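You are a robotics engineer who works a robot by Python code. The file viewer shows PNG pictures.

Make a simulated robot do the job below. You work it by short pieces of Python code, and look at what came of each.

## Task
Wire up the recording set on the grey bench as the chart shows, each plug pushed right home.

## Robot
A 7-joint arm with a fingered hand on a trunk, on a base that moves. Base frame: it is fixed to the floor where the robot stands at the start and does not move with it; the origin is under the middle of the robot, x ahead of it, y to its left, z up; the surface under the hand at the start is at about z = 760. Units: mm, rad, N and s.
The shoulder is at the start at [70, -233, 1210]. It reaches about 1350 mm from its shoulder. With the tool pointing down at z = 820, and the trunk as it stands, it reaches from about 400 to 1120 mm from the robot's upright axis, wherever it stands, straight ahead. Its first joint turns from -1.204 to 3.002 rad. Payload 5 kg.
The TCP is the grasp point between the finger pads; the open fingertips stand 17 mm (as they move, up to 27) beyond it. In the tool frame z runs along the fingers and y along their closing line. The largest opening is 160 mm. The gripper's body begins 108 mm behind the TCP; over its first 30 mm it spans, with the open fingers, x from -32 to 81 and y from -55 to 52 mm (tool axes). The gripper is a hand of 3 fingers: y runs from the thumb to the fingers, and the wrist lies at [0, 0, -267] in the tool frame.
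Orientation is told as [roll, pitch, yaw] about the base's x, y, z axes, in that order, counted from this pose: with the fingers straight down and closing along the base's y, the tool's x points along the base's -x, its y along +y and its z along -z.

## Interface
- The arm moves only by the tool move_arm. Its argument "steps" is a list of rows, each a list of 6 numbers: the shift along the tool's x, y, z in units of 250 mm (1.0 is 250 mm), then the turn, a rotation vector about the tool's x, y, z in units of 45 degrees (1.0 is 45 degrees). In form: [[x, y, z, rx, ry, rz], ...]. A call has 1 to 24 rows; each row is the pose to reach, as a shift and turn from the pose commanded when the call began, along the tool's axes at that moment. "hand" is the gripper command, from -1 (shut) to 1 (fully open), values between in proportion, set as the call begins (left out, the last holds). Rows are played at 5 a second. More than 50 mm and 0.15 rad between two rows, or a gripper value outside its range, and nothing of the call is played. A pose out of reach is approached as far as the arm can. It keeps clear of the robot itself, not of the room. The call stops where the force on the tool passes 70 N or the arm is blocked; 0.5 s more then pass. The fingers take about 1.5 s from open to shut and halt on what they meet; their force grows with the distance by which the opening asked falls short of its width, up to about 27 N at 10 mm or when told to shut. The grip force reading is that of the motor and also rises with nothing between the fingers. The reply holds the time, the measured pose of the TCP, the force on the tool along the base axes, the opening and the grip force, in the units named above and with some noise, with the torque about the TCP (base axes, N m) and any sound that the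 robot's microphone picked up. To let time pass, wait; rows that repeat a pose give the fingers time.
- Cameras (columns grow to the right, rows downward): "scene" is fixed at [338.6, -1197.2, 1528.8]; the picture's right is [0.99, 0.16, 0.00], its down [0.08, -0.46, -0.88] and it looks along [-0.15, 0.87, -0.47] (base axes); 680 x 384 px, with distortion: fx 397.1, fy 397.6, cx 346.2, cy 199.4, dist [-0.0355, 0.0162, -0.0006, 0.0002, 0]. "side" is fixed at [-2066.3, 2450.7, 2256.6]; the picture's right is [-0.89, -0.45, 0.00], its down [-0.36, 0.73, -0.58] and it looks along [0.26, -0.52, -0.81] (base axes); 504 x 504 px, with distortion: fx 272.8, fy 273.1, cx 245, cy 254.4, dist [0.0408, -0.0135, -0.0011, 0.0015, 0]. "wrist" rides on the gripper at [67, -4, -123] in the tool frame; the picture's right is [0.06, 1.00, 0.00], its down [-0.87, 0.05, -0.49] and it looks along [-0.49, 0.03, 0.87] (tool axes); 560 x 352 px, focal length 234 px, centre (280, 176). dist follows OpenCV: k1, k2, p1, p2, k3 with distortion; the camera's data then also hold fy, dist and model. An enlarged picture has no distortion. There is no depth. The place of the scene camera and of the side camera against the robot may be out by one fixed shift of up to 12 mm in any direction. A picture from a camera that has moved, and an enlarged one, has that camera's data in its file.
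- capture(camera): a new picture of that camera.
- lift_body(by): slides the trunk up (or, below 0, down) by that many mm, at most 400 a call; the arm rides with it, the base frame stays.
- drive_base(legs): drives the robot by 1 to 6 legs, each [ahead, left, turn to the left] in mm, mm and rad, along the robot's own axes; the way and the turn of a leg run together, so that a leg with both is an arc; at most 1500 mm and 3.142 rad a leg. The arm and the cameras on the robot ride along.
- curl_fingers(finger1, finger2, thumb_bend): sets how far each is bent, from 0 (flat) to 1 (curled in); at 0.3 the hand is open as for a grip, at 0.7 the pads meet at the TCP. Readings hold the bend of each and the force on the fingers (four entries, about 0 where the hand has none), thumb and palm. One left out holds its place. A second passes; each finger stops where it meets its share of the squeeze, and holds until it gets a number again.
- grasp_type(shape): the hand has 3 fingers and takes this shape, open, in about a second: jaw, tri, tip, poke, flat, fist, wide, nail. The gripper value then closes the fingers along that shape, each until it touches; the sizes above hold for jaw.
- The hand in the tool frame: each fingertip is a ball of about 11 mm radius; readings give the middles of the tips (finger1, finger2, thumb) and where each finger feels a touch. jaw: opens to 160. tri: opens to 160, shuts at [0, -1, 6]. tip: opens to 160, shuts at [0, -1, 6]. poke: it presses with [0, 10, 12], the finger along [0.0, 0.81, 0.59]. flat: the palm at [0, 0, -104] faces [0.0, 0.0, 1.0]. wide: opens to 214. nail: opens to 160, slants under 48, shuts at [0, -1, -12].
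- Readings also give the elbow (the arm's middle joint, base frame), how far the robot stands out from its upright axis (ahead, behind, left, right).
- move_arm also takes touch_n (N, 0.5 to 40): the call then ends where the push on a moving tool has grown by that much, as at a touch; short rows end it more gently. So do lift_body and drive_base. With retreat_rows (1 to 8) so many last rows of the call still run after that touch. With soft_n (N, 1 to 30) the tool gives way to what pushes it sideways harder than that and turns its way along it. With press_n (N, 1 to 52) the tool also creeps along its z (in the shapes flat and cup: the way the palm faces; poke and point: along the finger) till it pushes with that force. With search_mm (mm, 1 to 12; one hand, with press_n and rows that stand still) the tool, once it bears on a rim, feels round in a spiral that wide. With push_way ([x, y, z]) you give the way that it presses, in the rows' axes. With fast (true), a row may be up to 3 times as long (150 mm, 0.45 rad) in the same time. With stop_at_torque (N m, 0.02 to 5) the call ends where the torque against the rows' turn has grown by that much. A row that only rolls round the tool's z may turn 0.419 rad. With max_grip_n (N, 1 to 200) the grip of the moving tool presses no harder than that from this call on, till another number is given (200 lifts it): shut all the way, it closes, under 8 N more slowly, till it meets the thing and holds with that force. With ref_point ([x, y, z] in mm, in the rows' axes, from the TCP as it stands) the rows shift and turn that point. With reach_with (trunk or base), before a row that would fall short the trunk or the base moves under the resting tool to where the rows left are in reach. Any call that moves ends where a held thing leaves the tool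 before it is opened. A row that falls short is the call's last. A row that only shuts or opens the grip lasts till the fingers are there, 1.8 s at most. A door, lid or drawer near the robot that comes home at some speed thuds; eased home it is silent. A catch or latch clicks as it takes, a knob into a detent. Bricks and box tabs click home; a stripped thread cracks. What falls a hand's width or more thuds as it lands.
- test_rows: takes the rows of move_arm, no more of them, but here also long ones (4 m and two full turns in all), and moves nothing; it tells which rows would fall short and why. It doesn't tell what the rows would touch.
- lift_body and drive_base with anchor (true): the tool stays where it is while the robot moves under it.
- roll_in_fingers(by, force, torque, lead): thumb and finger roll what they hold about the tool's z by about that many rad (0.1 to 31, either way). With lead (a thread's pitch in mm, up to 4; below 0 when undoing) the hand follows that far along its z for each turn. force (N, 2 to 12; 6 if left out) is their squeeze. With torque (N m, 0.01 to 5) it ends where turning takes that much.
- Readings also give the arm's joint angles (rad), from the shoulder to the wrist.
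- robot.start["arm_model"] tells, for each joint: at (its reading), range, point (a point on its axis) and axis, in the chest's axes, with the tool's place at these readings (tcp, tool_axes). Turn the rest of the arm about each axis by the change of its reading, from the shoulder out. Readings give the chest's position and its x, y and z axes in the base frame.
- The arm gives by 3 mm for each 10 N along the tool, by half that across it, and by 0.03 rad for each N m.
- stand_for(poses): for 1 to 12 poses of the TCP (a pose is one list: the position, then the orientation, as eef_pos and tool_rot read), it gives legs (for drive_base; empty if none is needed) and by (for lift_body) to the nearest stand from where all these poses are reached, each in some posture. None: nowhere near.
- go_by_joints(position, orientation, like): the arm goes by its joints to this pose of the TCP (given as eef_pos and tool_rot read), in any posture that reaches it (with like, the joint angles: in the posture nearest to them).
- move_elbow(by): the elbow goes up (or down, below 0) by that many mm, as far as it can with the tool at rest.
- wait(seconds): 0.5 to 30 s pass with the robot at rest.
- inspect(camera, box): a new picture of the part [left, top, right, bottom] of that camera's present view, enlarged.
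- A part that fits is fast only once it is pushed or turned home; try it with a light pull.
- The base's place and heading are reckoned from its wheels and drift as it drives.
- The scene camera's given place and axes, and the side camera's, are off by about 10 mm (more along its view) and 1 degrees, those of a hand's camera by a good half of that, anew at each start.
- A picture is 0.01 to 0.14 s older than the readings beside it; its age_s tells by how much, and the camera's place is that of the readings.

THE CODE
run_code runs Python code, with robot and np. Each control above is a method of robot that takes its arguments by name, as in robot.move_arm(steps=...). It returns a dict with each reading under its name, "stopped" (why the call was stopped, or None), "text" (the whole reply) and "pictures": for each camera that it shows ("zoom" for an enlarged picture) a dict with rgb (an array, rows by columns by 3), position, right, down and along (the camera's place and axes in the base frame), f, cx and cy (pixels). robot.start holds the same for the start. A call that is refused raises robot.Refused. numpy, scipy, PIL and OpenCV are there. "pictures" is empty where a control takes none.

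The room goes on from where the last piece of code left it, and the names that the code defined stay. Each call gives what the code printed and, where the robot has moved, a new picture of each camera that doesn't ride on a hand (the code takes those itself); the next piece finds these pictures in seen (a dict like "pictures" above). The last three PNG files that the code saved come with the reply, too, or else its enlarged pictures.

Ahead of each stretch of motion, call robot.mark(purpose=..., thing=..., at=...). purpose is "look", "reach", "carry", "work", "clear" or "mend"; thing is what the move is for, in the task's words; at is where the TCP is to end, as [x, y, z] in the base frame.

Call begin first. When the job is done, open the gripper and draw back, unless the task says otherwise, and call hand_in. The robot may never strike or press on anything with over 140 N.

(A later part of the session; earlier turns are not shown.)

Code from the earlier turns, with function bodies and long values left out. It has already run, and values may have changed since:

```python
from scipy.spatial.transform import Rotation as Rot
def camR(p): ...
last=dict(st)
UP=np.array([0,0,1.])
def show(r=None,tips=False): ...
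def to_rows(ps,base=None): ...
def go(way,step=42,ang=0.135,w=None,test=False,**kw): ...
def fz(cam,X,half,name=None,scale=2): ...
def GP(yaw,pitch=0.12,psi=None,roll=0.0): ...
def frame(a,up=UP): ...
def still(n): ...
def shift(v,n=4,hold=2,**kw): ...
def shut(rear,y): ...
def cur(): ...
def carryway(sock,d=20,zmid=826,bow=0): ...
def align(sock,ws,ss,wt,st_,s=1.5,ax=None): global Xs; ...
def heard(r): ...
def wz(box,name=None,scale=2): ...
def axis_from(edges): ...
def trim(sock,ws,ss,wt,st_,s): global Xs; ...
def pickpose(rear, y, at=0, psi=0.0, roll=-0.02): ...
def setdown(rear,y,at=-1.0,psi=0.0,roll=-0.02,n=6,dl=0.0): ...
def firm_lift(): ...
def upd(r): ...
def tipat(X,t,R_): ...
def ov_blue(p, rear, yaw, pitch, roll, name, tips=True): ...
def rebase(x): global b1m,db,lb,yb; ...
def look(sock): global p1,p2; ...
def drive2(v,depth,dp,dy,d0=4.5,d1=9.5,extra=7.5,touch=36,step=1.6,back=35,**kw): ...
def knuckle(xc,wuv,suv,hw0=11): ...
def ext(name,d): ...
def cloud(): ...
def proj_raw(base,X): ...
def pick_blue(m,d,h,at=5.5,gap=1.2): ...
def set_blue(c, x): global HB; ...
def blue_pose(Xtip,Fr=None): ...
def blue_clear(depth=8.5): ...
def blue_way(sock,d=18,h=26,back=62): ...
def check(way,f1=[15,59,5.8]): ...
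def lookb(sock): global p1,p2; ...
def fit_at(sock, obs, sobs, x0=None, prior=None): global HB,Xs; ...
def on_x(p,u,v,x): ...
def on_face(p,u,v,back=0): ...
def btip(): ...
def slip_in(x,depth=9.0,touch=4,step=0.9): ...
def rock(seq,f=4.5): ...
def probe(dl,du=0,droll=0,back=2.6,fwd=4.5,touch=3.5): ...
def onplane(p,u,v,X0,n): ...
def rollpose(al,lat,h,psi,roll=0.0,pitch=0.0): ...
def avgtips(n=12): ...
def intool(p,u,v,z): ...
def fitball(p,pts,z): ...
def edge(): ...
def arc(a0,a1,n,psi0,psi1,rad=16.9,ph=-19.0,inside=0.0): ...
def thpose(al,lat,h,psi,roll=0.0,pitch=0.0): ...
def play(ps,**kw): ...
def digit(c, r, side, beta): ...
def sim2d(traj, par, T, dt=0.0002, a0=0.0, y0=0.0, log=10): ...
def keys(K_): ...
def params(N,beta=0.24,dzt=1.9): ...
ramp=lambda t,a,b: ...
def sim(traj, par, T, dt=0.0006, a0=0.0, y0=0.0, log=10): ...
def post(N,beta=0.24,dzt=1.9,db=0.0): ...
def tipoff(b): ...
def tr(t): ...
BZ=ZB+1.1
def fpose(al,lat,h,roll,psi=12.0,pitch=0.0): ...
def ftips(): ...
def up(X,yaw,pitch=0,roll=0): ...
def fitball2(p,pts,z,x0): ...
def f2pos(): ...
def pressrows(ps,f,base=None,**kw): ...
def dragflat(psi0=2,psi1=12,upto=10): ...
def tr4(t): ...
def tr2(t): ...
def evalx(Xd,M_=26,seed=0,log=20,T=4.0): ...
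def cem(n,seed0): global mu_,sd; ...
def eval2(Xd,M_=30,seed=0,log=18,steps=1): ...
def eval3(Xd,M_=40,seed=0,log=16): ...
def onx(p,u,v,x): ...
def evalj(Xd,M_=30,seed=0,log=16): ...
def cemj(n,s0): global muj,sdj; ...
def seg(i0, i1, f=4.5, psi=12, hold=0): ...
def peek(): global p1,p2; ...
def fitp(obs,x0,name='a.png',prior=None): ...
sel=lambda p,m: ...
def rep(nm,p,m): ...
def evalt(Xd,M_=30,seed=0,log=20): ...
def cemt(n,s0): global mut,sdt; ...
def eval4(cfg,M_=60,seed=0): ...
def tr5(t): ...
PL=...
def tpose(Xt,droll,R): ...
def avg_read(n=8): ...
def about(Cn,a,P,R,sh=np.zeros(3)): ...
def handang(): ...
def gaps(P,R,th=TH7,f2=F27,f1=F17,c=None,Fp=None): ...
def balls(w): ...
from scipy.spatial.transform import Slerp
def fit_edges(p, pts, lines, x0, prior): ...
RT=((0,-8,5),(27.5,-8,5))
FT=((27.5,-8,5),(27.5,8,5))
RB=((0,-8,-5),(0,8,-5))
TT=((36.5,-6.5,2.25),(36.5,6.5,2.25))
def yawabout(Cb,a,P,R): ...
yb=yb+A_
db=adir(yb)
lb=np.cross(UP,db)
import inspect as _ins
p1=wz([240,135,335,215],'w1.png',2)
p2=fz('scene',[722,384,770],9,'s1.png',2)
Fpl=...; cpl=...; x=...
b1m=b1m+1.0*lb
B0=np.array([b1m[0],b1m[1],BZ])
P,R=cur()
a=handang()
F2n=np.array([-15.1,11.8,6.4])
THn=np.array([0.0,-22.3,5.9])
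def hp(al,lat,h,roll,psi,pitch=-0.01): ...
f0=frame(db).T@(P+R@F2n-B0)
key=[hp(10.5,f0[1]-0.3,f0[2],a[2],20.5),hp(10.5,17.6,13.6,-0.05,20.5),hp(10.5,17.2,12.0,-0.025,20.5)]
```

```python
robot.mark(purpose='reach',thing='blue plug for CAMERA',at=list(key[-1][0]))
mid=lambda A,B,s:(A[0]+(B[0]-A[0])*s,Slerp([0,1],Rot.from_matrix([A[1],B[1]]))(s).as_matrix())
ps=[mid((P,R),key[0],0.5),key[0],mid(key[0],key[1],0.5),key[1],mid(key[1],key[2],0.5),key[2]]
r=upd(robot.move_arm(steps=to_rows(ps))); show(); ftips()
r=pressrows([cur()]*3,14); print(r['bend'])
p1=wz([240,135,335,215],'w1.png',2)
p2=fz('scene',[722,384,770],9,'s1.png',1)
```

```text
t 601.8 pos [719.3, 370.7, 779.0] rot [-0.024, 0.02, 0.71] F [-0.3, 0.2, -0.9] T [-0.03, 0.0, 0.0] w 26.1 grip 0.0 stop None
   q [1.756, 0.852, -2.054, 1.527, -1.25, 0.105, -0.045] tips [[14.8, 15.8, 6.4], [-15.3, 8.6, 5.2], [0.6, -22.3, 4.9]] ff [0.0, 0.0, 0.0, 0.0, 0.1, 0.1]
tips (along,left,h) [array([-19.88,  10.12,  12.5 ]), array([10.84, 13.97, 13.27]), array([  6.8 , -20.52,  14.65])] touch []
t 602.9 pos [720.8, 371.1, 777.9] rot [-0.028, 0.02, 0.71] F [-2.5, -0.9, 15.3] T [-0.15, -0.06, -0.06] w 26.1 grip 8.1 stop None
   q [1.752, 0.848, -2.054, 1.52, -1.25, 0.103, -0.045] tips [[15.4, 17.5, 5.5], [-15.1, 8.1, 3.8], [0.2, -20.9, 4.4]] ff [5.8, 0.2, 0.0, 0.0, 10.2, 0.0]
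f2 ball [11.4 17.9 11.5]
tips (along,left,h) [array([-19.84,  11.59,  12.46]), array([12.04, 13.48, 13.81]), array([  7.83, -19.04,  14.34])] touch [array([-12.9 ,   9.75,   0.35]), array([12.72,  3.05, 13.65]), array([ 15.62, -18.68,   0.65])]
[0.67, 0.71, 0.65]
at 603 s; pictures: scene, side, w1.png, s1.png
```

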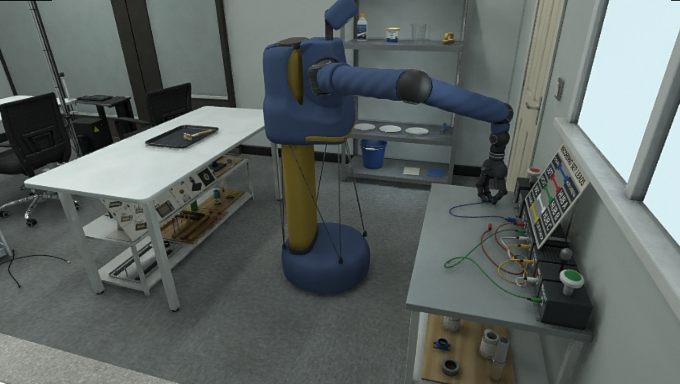

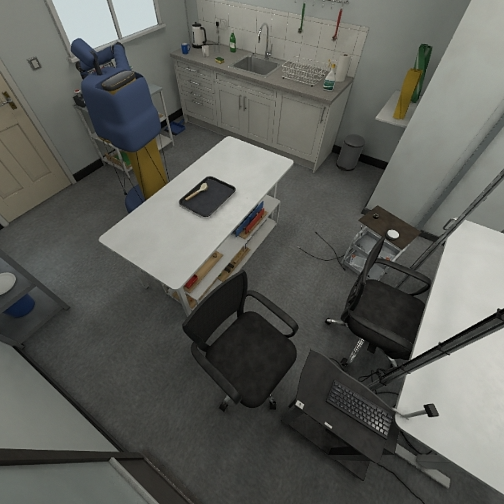

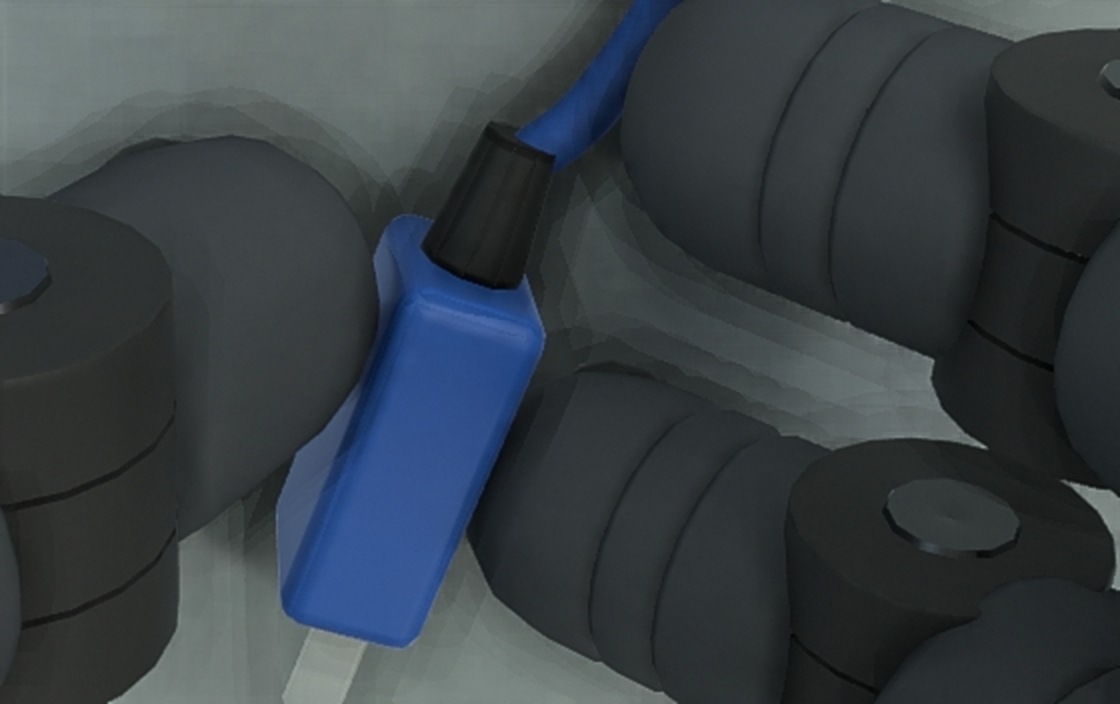

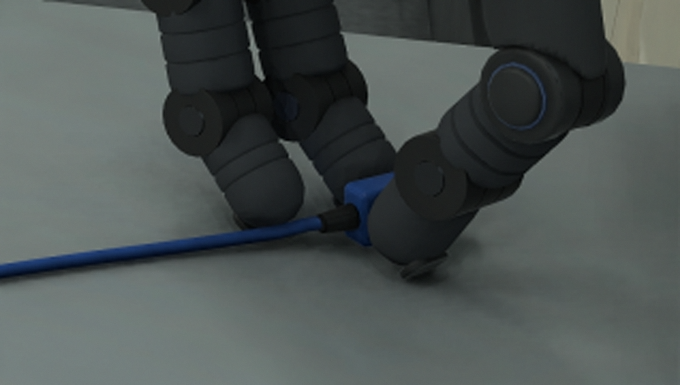

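```python
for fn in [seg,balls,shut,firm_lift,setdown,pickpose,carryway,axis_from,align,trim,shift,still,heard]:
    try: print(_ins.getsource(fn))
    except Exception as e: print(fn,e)
print(np.round(np.array(PL),2) if not isinstance(PL[0],tuple) or np.ndim(PL[0][0])==0 else PL[:3])
```

```text
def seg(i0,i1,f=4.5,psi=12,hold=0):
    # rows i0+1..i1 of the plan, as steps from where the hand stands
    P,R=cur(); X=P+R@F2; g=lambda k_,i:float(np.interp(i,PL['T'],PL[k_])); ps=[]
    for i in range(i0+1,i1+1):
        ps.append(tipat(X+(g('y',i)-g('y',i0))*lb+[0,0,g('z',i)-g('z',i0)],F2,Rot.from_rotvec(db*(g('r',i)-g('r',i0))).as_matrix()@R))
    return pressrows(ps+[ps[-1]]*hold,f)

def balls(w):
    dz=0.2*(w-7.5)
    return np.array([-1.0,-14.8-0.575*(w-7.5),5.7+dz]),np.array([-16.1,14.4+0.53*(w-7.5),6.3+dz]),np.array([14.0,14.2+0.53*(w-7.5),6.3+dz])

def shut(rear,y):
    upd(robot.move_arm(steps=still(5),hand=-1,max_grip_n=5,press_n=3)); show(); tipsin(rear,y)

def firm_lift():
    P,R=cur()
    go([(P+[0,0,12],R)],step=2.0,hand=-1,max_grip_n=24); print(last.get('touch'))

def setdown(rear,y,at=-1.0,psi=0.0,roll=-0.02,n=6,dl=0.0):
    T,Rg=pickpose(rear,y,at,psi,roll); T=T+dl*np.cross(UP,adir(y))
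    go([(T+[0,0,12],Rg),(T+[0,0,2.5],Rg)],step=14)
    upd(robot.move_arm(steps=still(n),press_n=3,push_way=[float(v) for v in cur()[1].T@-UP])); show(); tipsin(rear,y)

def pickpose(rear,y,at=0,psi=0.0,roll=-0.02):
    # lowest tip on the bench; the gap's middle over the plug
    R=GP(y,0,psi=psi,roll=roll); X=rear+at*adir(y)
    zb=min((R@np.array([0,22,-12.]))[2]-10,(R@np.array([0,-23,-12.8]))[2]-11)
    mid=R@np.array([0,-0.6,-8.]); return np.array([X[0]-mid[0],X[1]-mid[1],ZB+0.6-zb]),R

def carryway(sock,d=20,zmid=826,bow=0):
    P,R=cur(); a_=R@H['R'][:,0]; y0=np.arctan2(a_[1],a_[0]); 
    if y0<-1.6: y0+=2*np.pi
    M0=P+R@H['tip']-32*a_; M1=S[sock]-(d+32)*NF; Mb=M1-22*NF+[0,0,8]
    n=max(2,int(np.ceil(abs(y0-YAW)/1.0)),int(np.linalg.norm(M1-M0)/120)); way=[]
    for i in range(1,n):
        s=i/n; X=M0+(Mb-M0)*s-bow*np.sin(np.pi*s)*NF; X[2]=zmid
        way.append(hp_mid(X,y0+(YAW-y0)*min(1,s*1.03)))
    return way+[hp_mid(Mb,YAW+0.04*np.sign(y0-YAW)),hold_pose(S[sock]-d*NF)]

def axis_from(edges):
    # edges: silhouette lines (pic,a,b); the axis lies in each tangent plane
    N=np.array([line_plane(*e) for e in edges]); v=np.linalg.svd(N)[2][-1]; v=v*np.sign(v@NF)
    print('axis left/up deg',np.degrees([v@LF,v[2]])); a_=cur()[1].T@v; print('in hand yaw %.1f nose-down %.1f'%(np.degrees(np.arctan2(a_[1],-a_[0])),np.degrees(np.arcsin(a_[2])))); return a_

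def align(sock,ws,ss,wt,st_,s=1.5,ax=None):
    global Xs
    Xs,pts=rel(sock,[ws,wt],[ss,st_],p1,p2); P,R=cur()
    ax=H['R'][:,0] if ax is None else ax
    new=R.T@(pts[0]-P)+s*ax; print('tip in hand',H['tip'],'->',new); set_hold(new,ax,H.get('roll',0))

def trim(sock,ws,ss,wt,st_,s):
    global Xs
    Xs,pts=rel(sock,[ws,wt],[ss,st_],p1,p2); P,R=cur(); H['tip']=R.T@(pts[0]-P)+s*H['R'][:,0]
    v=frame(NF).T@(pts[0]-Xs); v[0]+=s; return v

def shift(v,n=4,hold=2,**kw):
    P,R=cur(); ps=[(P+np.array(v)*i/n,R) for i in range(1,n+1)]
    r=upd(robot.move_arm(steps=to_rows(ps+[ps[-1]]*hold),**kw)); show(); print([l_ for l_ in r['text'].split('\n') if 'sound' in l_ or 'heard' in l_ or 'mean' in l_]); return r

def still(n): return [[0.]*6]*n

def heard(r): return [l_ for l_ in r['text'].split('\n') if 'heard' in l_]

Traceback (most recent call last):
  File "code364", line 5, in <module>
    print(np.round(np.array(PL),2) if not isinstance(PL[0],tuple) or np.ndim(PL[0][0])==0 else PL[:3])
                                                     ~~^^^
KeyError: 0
at 603 s; pictures: none, as the robot has not moved
```

```python
print(PL)
cpl,x,Fpl=fit_edges(p1,[(279,620,(27.5,8,5)),(412,654,(27.5,8,-5)),(548,335,(0,8,-5)),(400,211,(0,-8,5)),(521,139,(-9.7,0,0))],
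   [(470,520,(0,8,-5),(27.5,8,-5)),(345,639,(27.5,8,5),(27.5,8,-5)),(282,500,(27.5,8,5),(27.5,-8,5))],[0,-3,0,yb,0,1.57],{2:(0,0.7),4:(0,.05)})
print(b1m,np.degrees(yb),cpl); ftips()
```

```text
{'T': [0, 2, 4, 6, 8, 10, 12, 14, 16], 'y': [0, 5.1, 10.6, 16.5, 23.2, 28.4, 33.8, 35.4, 34.2], 'z': [0, -0.5, -1.6, -3.5, -5.3, -6.8, -7.6, -8.4, -9.2], 'r': [0.21, 0.21, 0.21, 0.21, 0.15, 0.1, 0.08, 0.06, 0]}
rear [ 1.3 -2.8  0.5] yaw,pitch,roll [23.3 -5.3 84.8] res [ 0.7 -0.2 -0.2 -0.1 -0.1 -0.2 -0.  -0.6 -0.3  1.6 -0.3  0.6 -0.1  0.7 -1.8]
[722.72 380.69 768.3 ] 20.19733903855954 [724.9  378.55 768.76]
tips (along,left,h) [array([-19.84,  11.59,  12.46]), array([12.04, 13.48, 13.81]), array([  7.83, -19.04,  14.34])] touch [array([-12.9 ,   9.75,   0.35]), array([12.72,  3.05, 13.65]), array([ 15.62, -18.68,   0.65])]
at 603 s; pictures: a.png
```

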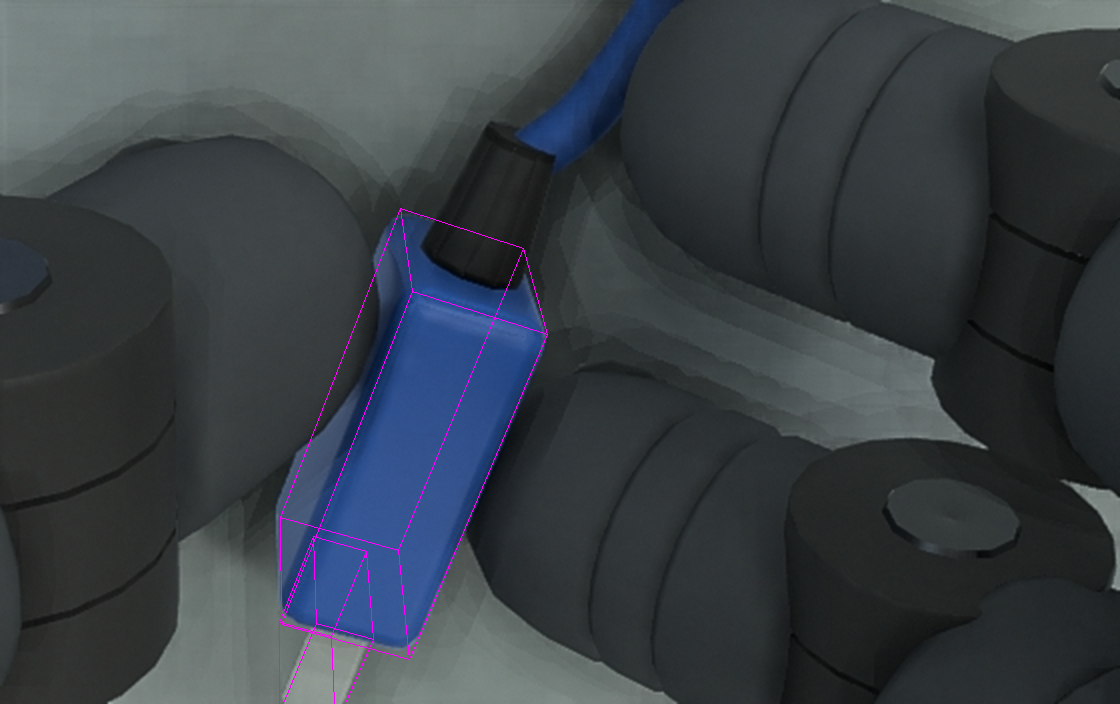

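```python
x[3]=np.radians(22.5); rebase(x); B0=np.array([b1m[0],b1m[1],BZ]); P,R=cur()
robot.mark(purpose='mend',thing='blue plug for CAMERA (roll it flat the other way)',at=list(B0+[0,0,40]))
THm=np.array([0,-13.0,5.2])
def tp_(al,lat,h,roll,psi,pitch=0.0): return tipat(B0+al*db+lat*lb+h*UP,THm,GP(yb,pitch,psi=np.radians(psi),roll=roll))
way=[(P+[0,0,8],R),(P+[0,0,20],R),tp_(7,0.5,42,-0.21,17)]
r=go(way,step=10,max_grip_n=200)
r=upd(robot.grasp_type(shape='nail')); print(r['shape'],r['fingertips'])
r=upd(robot.curl_fingers(finger1=0.675,finger2=0.69,thumb_bend=0.696)); show(); ftips(); print(r['shape'],r['bend'])
p1=wz([230,110,350,215],'w1.png',2)
p2=fz('scene',[730,382,775],9,'s1.png',2)
```

```text
t 604.4 pos [720.5, 369.1, 784.1] rot [-0.023, 0.018, 0.709] F [0.2, -0.3, -0.6] T [-0.05, 0.02, 0.0] w 26.7 grip 0.1 stop stopped in row 3: the held thing left the tool; the commanded pose is now the measured one
   q [1.758, 0.853, -2.044, 1.527, -1.262, 0.106, -0.049] tips [[15.4, 17.5, 5.5], [-14.5, 7.4, 4.7], [0.4, -21.5, 5.3]] ff [0.1, 0.0, 0.1, 0.1, 0.0, 0.0]
nail [[14.7, 88.7, 7.3], [-14.8, 87.8, 9.1], [-0.4, -89.1, 6.1]]
t 606.6 pos [720.0, 370.0, 785.7] rot [-0.018, 0.016, 0.711] F [-0.1, 0.2, 3.6] T [0.19, 0.05, 0.04] w 35.3 grip 2.1 stop None
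   q [1.758, 0.855, -2.042, 1.525, -1.262, 0.112, -0.052] tips [[14.8, 29.6, 12.3], [-15.2, 35.3, 13.0], [-0.1, -17.3, 11.3]] ff [0.0, 3.6, 0.0, 0.0, 0.0, 0.0]
tips (along,left,h) [array([-24.89,  26.53,  13.2 ]), array([ 1.79, 41.33, 11.9 ]), array([  3.99, -13.29,  14.83])] touch [None, array([ 6.74, 45.15, -0.54]), None]
fingers [0.59, 0.56, 0.7]
at 607 s; pictures: scene, side, w1.png, s1.png
```

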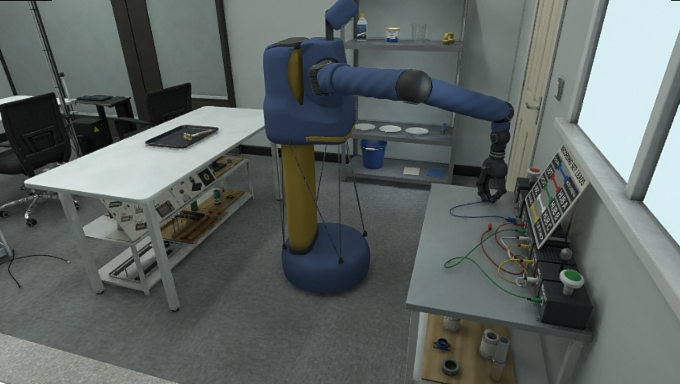

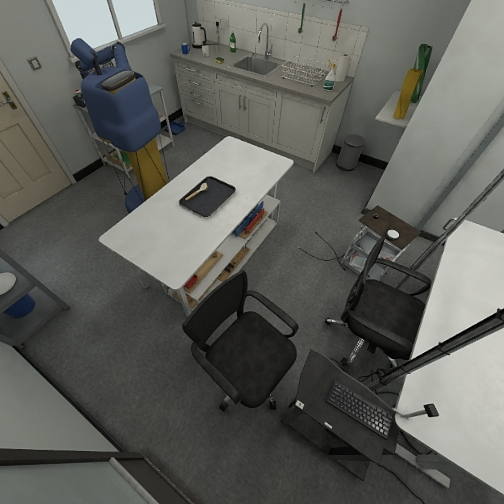

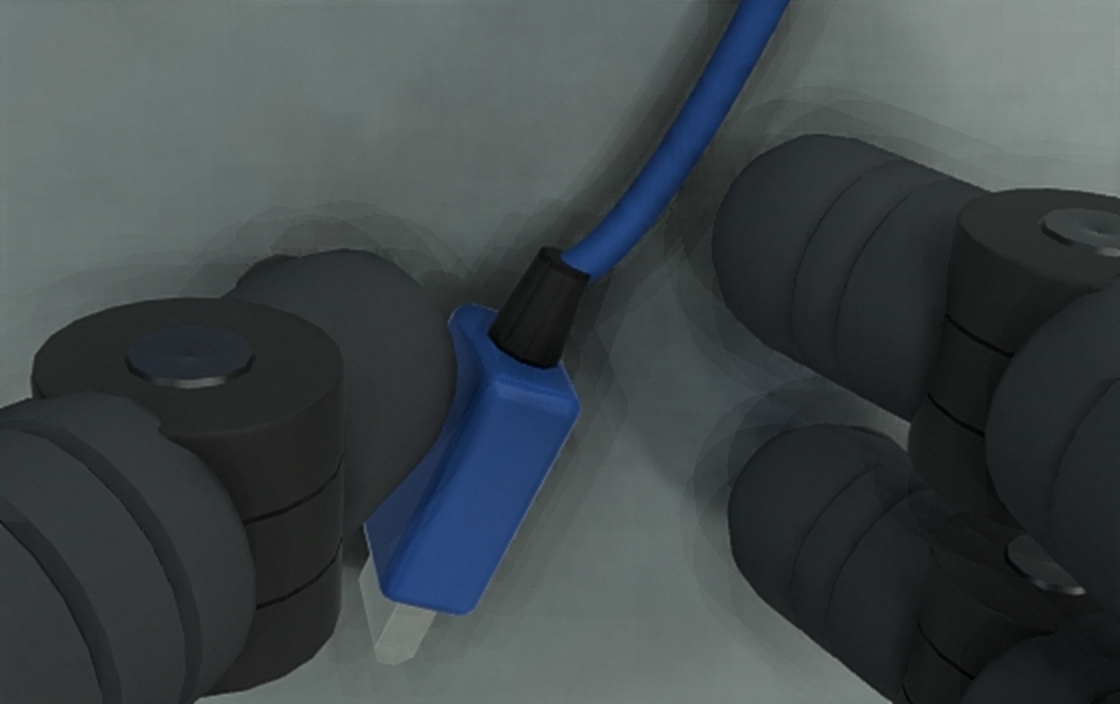

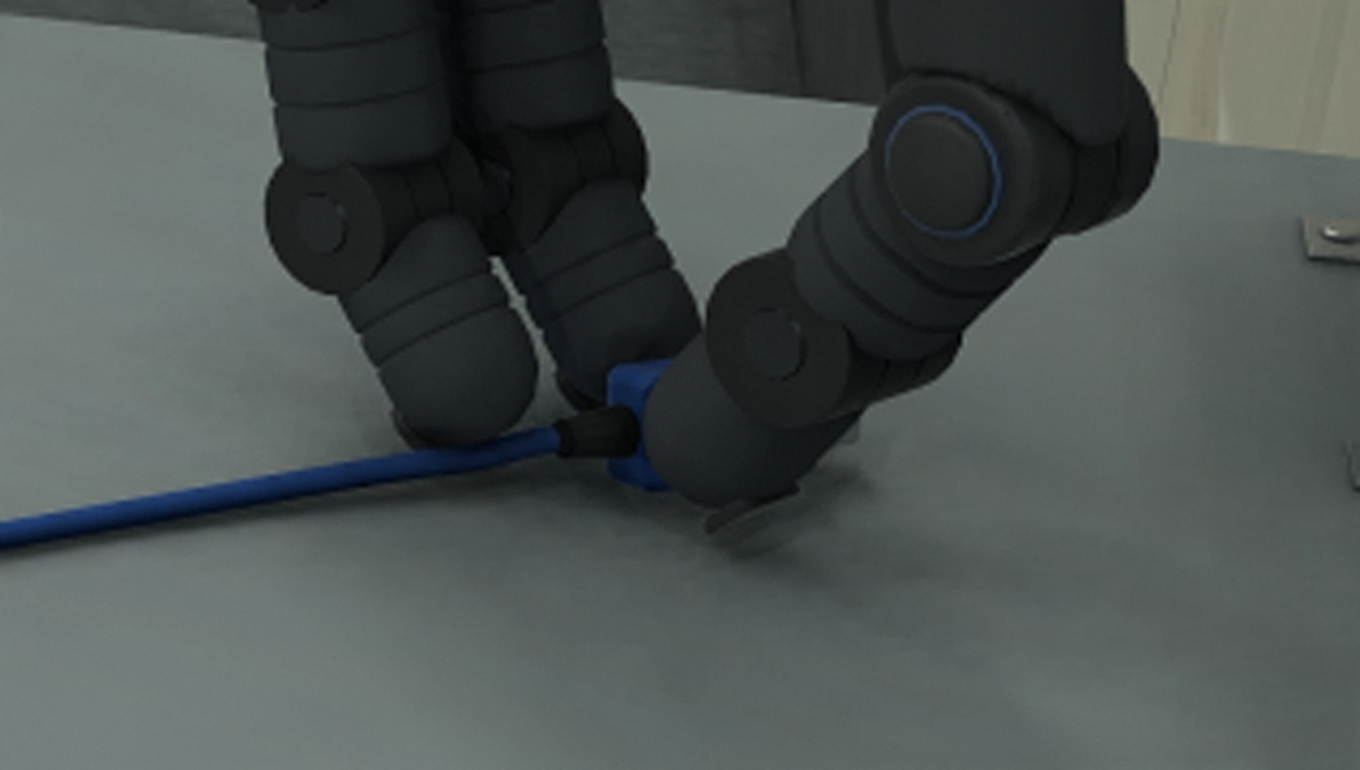

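```python
P,R=cur()
r=go([(P+[0,0,12],R),(P+[0,0,26],R)],step=14,w=36); print(r['shape'],r['bend'])
if r['stopped']: r=go([(P+[0,0,26],R)],step=14)
r=upd(robot.curl_fingers(finger1=0.675,finger2=0.69,thumb_bend=0.696)); show(); ftips(); print(r['shape'],r['bend'])
p1=wz([230,90,350,195],'w1.png',2)
p2=fz('scene',[730,385,785],12,'s1.png',2)
```

```text
t 608.4 pos [719.3, 370.8, 810.2] rot [-0.022, 0.017, 0.709] F [0.5, 0.3, 0.1] T [0.0, 0.01, -0.02] w 56.4 grip 0.1 stop None
   q [1.785, 0.862, -2.03, 1.541, -1.297, 0.115, -0.045] tips [[14.5, 30.6, -11.0], [-15.5, 35.7, -2.0], [-0.2, -38.0, -1.3]] ff [0.0, 0.1, 0.1, 0.0, 0.1, 0.1]
nail [0.64, 0.59, 0.5]
t 609.8 pos [719.2, 370.8, 809.8] rot [-0.023, 0.019, 0.71] F [0.4, 0.6, -0.5] T [0.04, -0.02, 0.01] w 6.8 grip 0.0 stop None
   q [1.785, 0.86, -2.03, 1.541, -1.297, 0.117, -0.045] tips [[14.4, 9.1, -0.7], [-15.6, 7.9, 0.1], [0.0, -5.3, -3.9]] ff [0.0, 0.2, 0.0, 0.0, 0.1, 0.0]
tips (along,left,h) [array([-18.05,   8.44,  51.32]), array([10.8 , 16.69, 49.99]), array([ 0.18, -0.62, 54.59])] touch []
fingers [0.72, 0.73, 0.69]
at 610 s; pictures: scene, side, w1.png, s1.png
```

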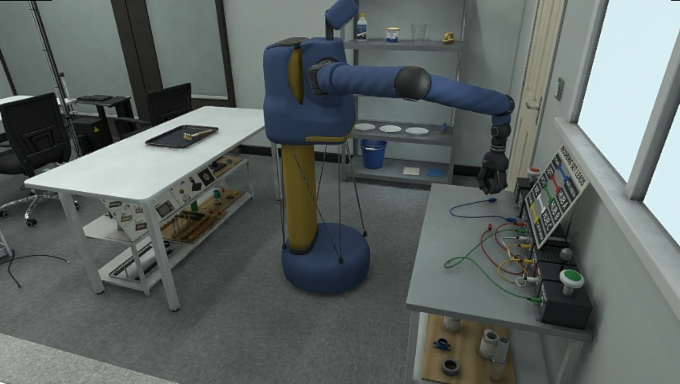

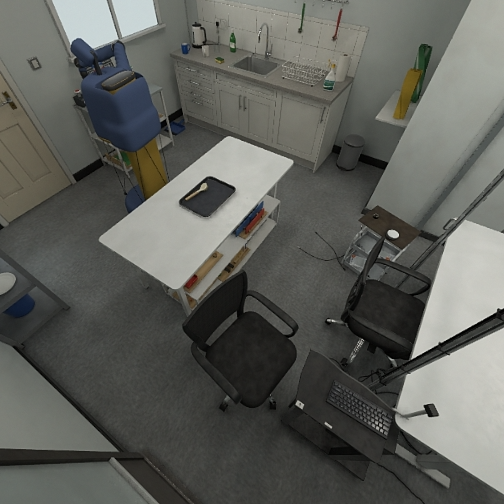

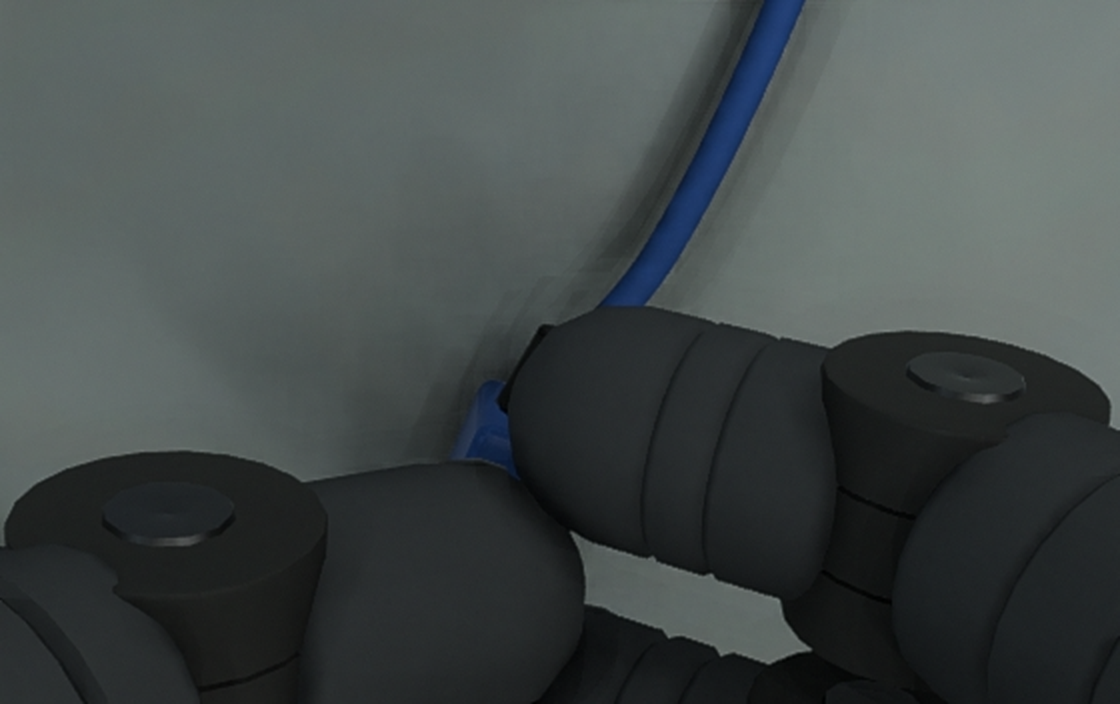

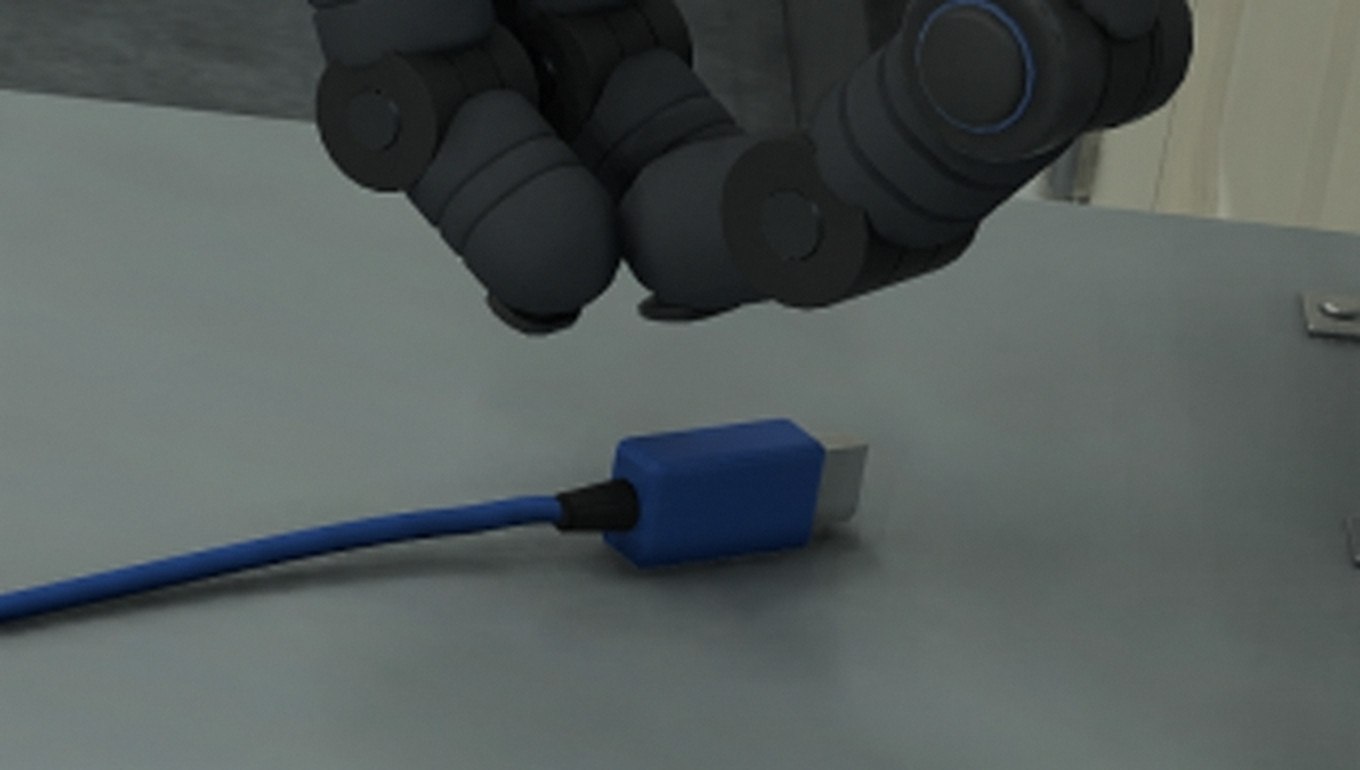

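```python
r=upd(robot.wait(seconds=0.6)); show(); print(r['shape'],r['bend'])
```

```text
t 610.4 pos [719.2, 370.8, 809.8] rot [-0.023, 0.019, 0.71] F [-0.6, 0.3, 0.7] T [0.0, -0.04, 0.01] w 17.8 grip 0.0 stop None
   q [1.785, 0.86, -2.03, 1.541, -1.297, 0.117, -0.045] tips [[15.4, 15.9, 6.0], [-15.3, 12.3, 6.5], [0.2, -13.2, 4.0]] ff [0.0, 0.0, 0.0, 0.1, 0.1, 0.0]
fingers [0.67, 0.69, 0.69]
at 610 s; pictures: scene, side
```

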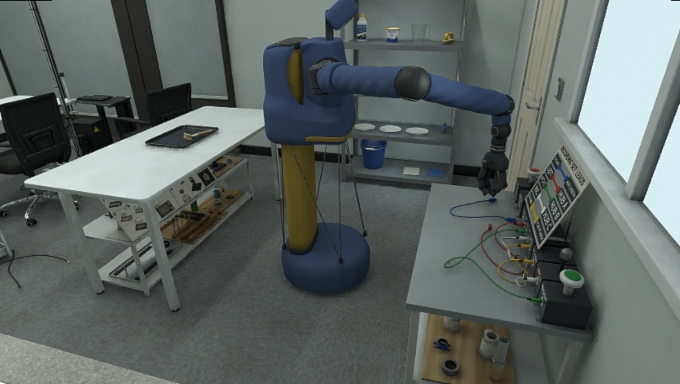

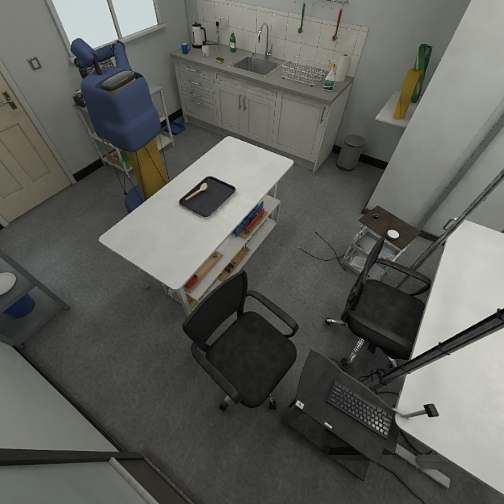

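```python
p1=wz([230,90,350,195],'w1.png',2)
p2=fz('scene',[730,385,770],9,'s1.png',2)
```

```text
at 610 s; pictures: w1.png, s1.png
```

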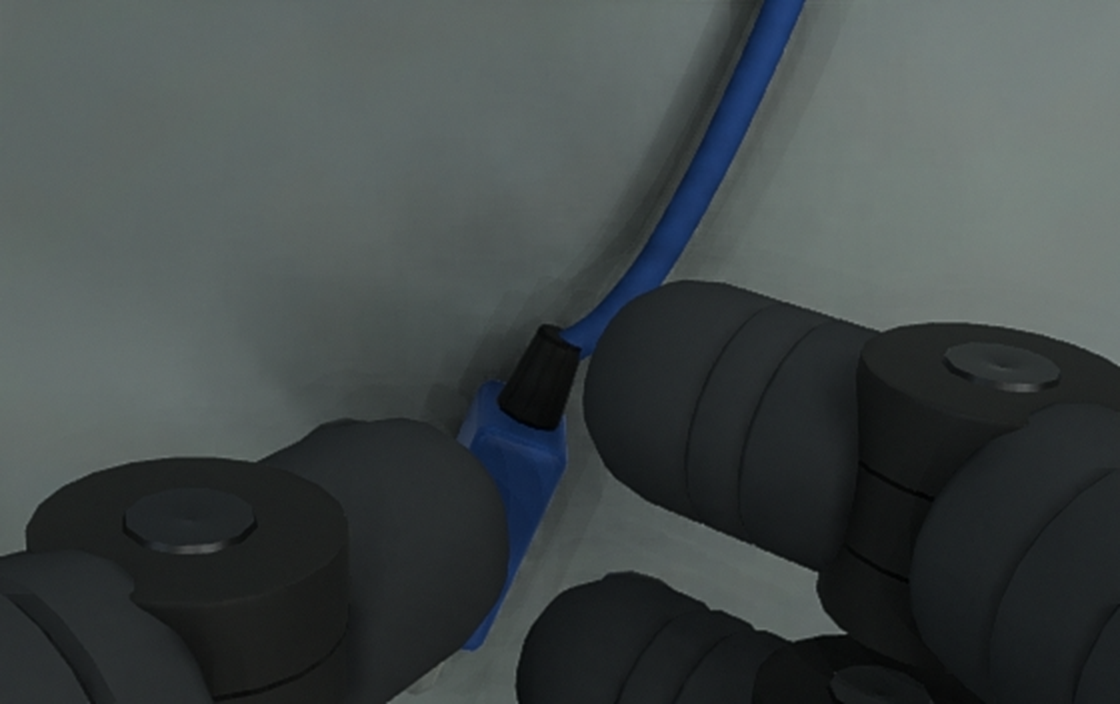

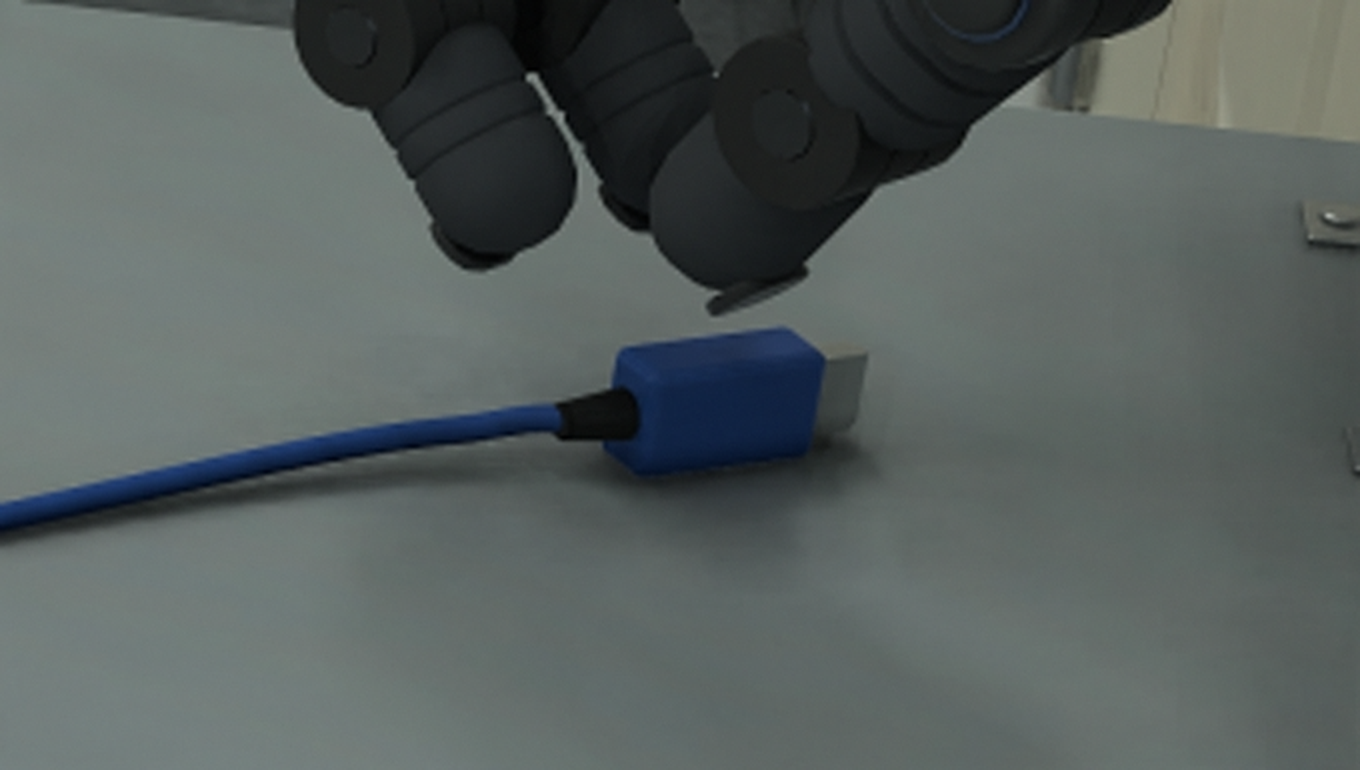

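```python
obs=[(p2,640,479,(0,-8,5)),(p2,808,458,(27.5,-8,5)),(p2,828,357,(27.5,8,5)),(p2,787,325,(27.5,8,-5)),(p2,617,347,(0,8,-5)),(p2,558,421,(-9.7,0,0)),(p2,868,352,(36.5,6.5,1.5)),
     (p1,478,653,(27.5,8,-5)),(p1,570,460,(0,8,-5)),(p1,487,376,(0,-8,5)),(p1,561,338,(-9.7,0,0)),(p1,422,694,(36.5,6.5,0))]
c,x,Fp=fitp(obs,[0,5,0,yb,0,1.57],prior={2:(0,0.7),4:(0,0.02),5:(1.57,0.03)})
ov_blue(p2,c+camR(p2)@np.array([x[6],x[7],0]),x[3],x[4],x[5],'b.png',tips=False)
```

```text
rear [ 1.    7.1  -0.23] yaw,pitch,roll [23.31  0.66 89.7 ] shift [-1.28  0.87] res [-1.23  0.3  -0.03  0.16 -0.01 -0.06 -0.14  0.37 -0.73  0.06  1.85  0.03 -0.1  -0.98  0.73  0.46 -0.03 -0.25  0.4  -0.46 -0.21  0.56 -1.31 -0.04 -0.26  0.17
  0.44  0.13 -0.33  0.57 -0.15]
(0, 8, 5) [ 1.2  2.1 15.7] (0, -8, 5) [ 1.   2.1 -0.3] (0, -8, -5) [ 0.8 12.1 -0.4] (27.5, -8, -5) [28.3 12.4 -0.7] (27.5, 8, -5) [28.5 12.5 15.3] 
in the plug frame: f2 [  8.6  36.5 -13.6] thumb [ 2.2 38.2 16.7]
at 610 s; pictures: a.png, b.png
```

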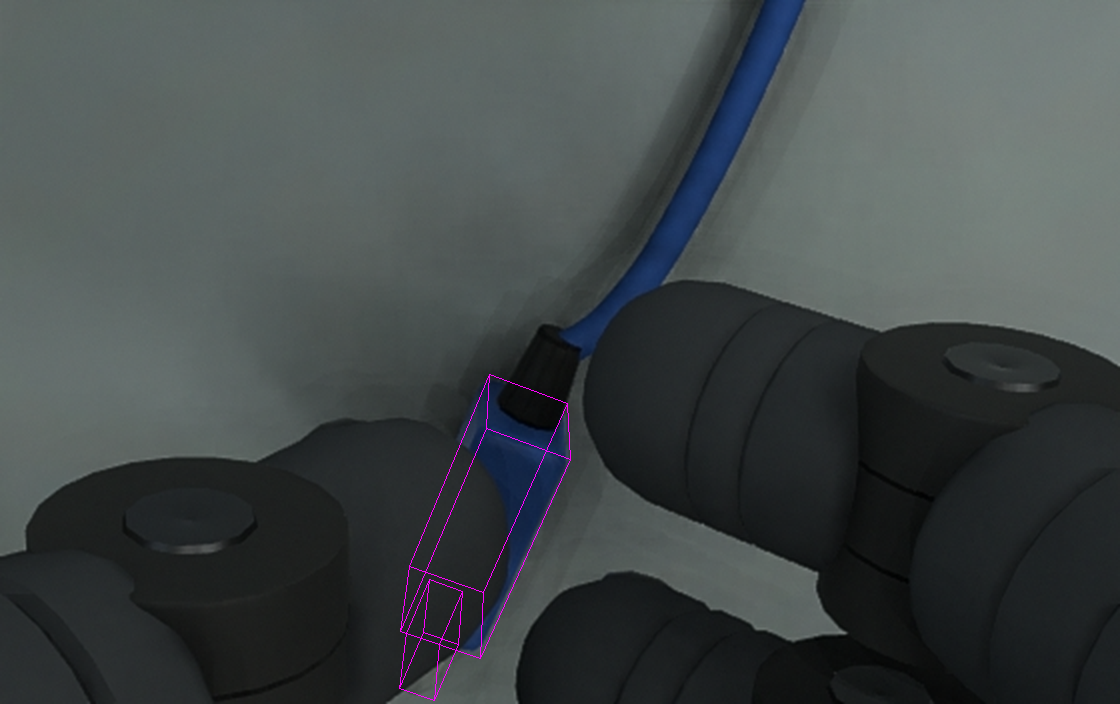

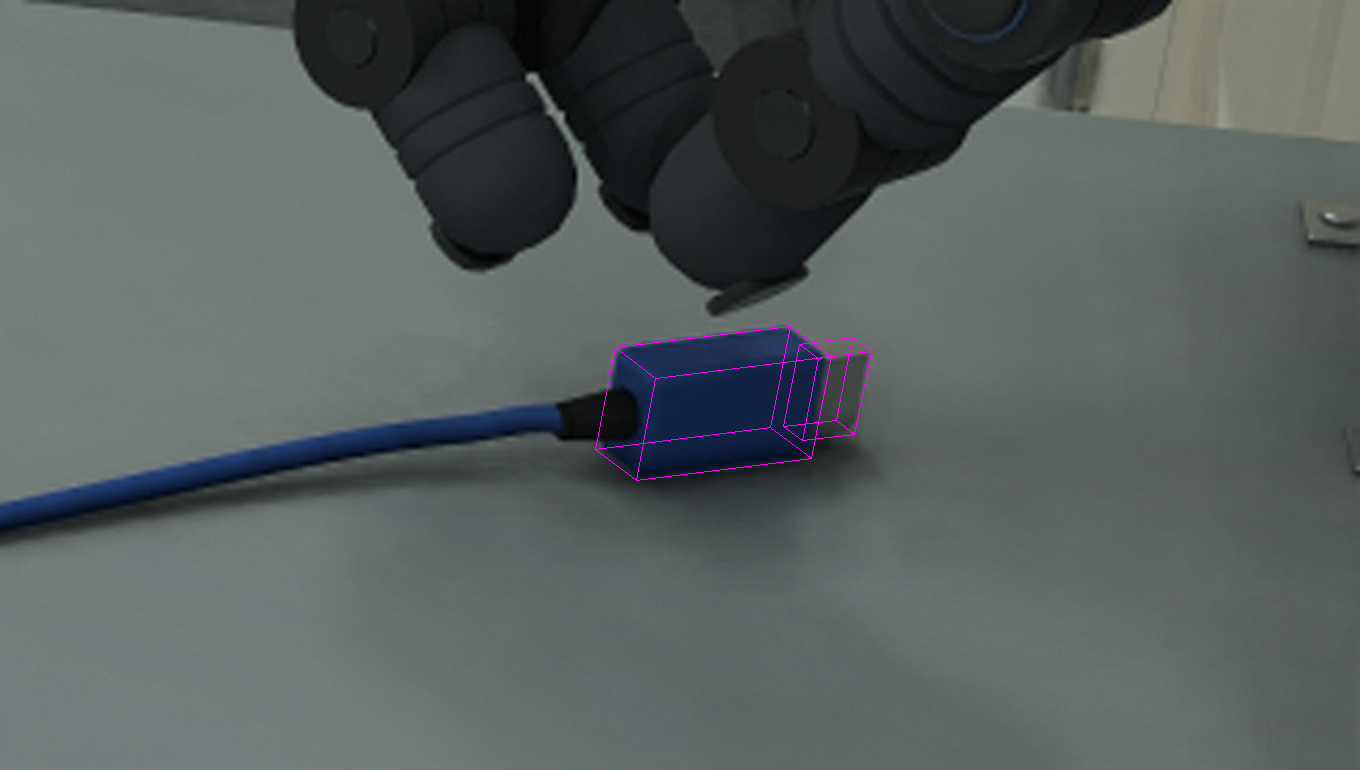

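```python
rebase(x); B0=np.array([b1m[0],b1m[1],BZ]); THm=np.array([0,-13.2,4.6])
A=tp_(7,1.5,31.3,-0.21,19)
robot.mark(purpose='work',thing='blue plug for CAMERA (roll it flat)',at=list(A[0]-28*lb))
r=go([(A[0]+[0,0,5],A[1]),A],step=7); ftips()
if not r['stopped']:
    r=pressrows([cur()]*2,5)
    def segm(i0,i1,f,hold=0):
        P,R=cur(); X=P+R@THm; g=lambda k_,i:float(np.interp(i,PL['T'],PL[k_])); ps=[]
        for i in range(i0+1,i1+1):
            ps.append(tipat(X-(g('y',i)-g('y',i0))*lb+[0,0,g('z',i)-g('z',i0)],THm,Rot.from_rotvec(-db*(g('r',i)-g('r',i0))).as_matrix()@R))
        return pressrows(ps+[ps[-1]]*hold,f)
    r=segm(0,6,7)
p1=wz([240,135,335,215],'w1.png',2)
p2=fz('scene',[730,378,772],9,'s1.png',2)
```

```text
t 611.9 pos [719.4, 388.6, 793.5] rot [-0.2, 0.069, 0.732] F [-0.3, -0.4, 1.5] T [0.0, -0.02, -0.01] w 19.1 grip 0.6 stop None
   q [1.791, 0.806, -2.079, 1.637, -1.299, -0.073, 0.073] tips [[15.2, 15.7, 7.3], [-14.4, 13.2, 7.5], [-0.3, -13.4, 5.3]] ff [0.0, 0.0, 0.0, 0.0, 1.7, 0.0]
tips (along,left,h) [array([-15.88,  22.11,  24.3 ]), array([12.92, 29.19, 22.57]), array([ 8.25,  0.57, 30.98])] touch [None, None, array([15.78, -2.34, 17.69])]
t 612.5 pos [719.2, 388.8, 793.4] rot [-0.201, 0.069, 0.732] F [0.5, -0.3, 4.6] T [-0.05, -0.09, 0.01] w 18.8 grip 1.7 stop None
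   q [1.791, 0.806, -2.079, 1.637, -1.297, -0.075, 0.073] tips [[15.2, 15.7, 7.3], [-14.4, 13.2, 7.5], [-0.3, -13.4, 5.3]] ff [0.0, 0.1, 0.0, 0.0, 4.0, 0.0]
f2 ball [14.6 29.6 23.9]
tips (along,left,h) [array([-15.99,  22.34,  24.17]), array([12.81, 29.42, 22.45]), array([ 8.14,  0.81, 30.89])] touch [None, None, array([15.62, -2.39, 16.95])]
t 614.1 pos [723.5, 375.1, 788.8] rot [-0.2, 0.069, 0.732] F [0.5, -0.4, 0.4] T [-0.02, -0.01, 0.0] w 18.5 grip 0.3 stop None
   q [1.785, 0.815, -2.079, 1.609, -1.29, -0.072, 0.038] tips [[15.2, 15.7, 7.3], [-14.4, 13.2, 7.5], [0.1, -12.9, 3.4]] ff [0.1, 0.1, 0.0, 0.0, 0.5, 0.0]
f2 ball [14.3 13.9 20.1]
tips (along,left,h) [array([-16.32,   6.65,  20.4 ]), array([12.48, 13.71, 18.66]), array([  7.26, -14.17,  28.85])] touch [None, None, array([  7.2 , -10.31,  18.2 ])]
at 615 s; pictures: scene, side, w1.png, s1.png
```

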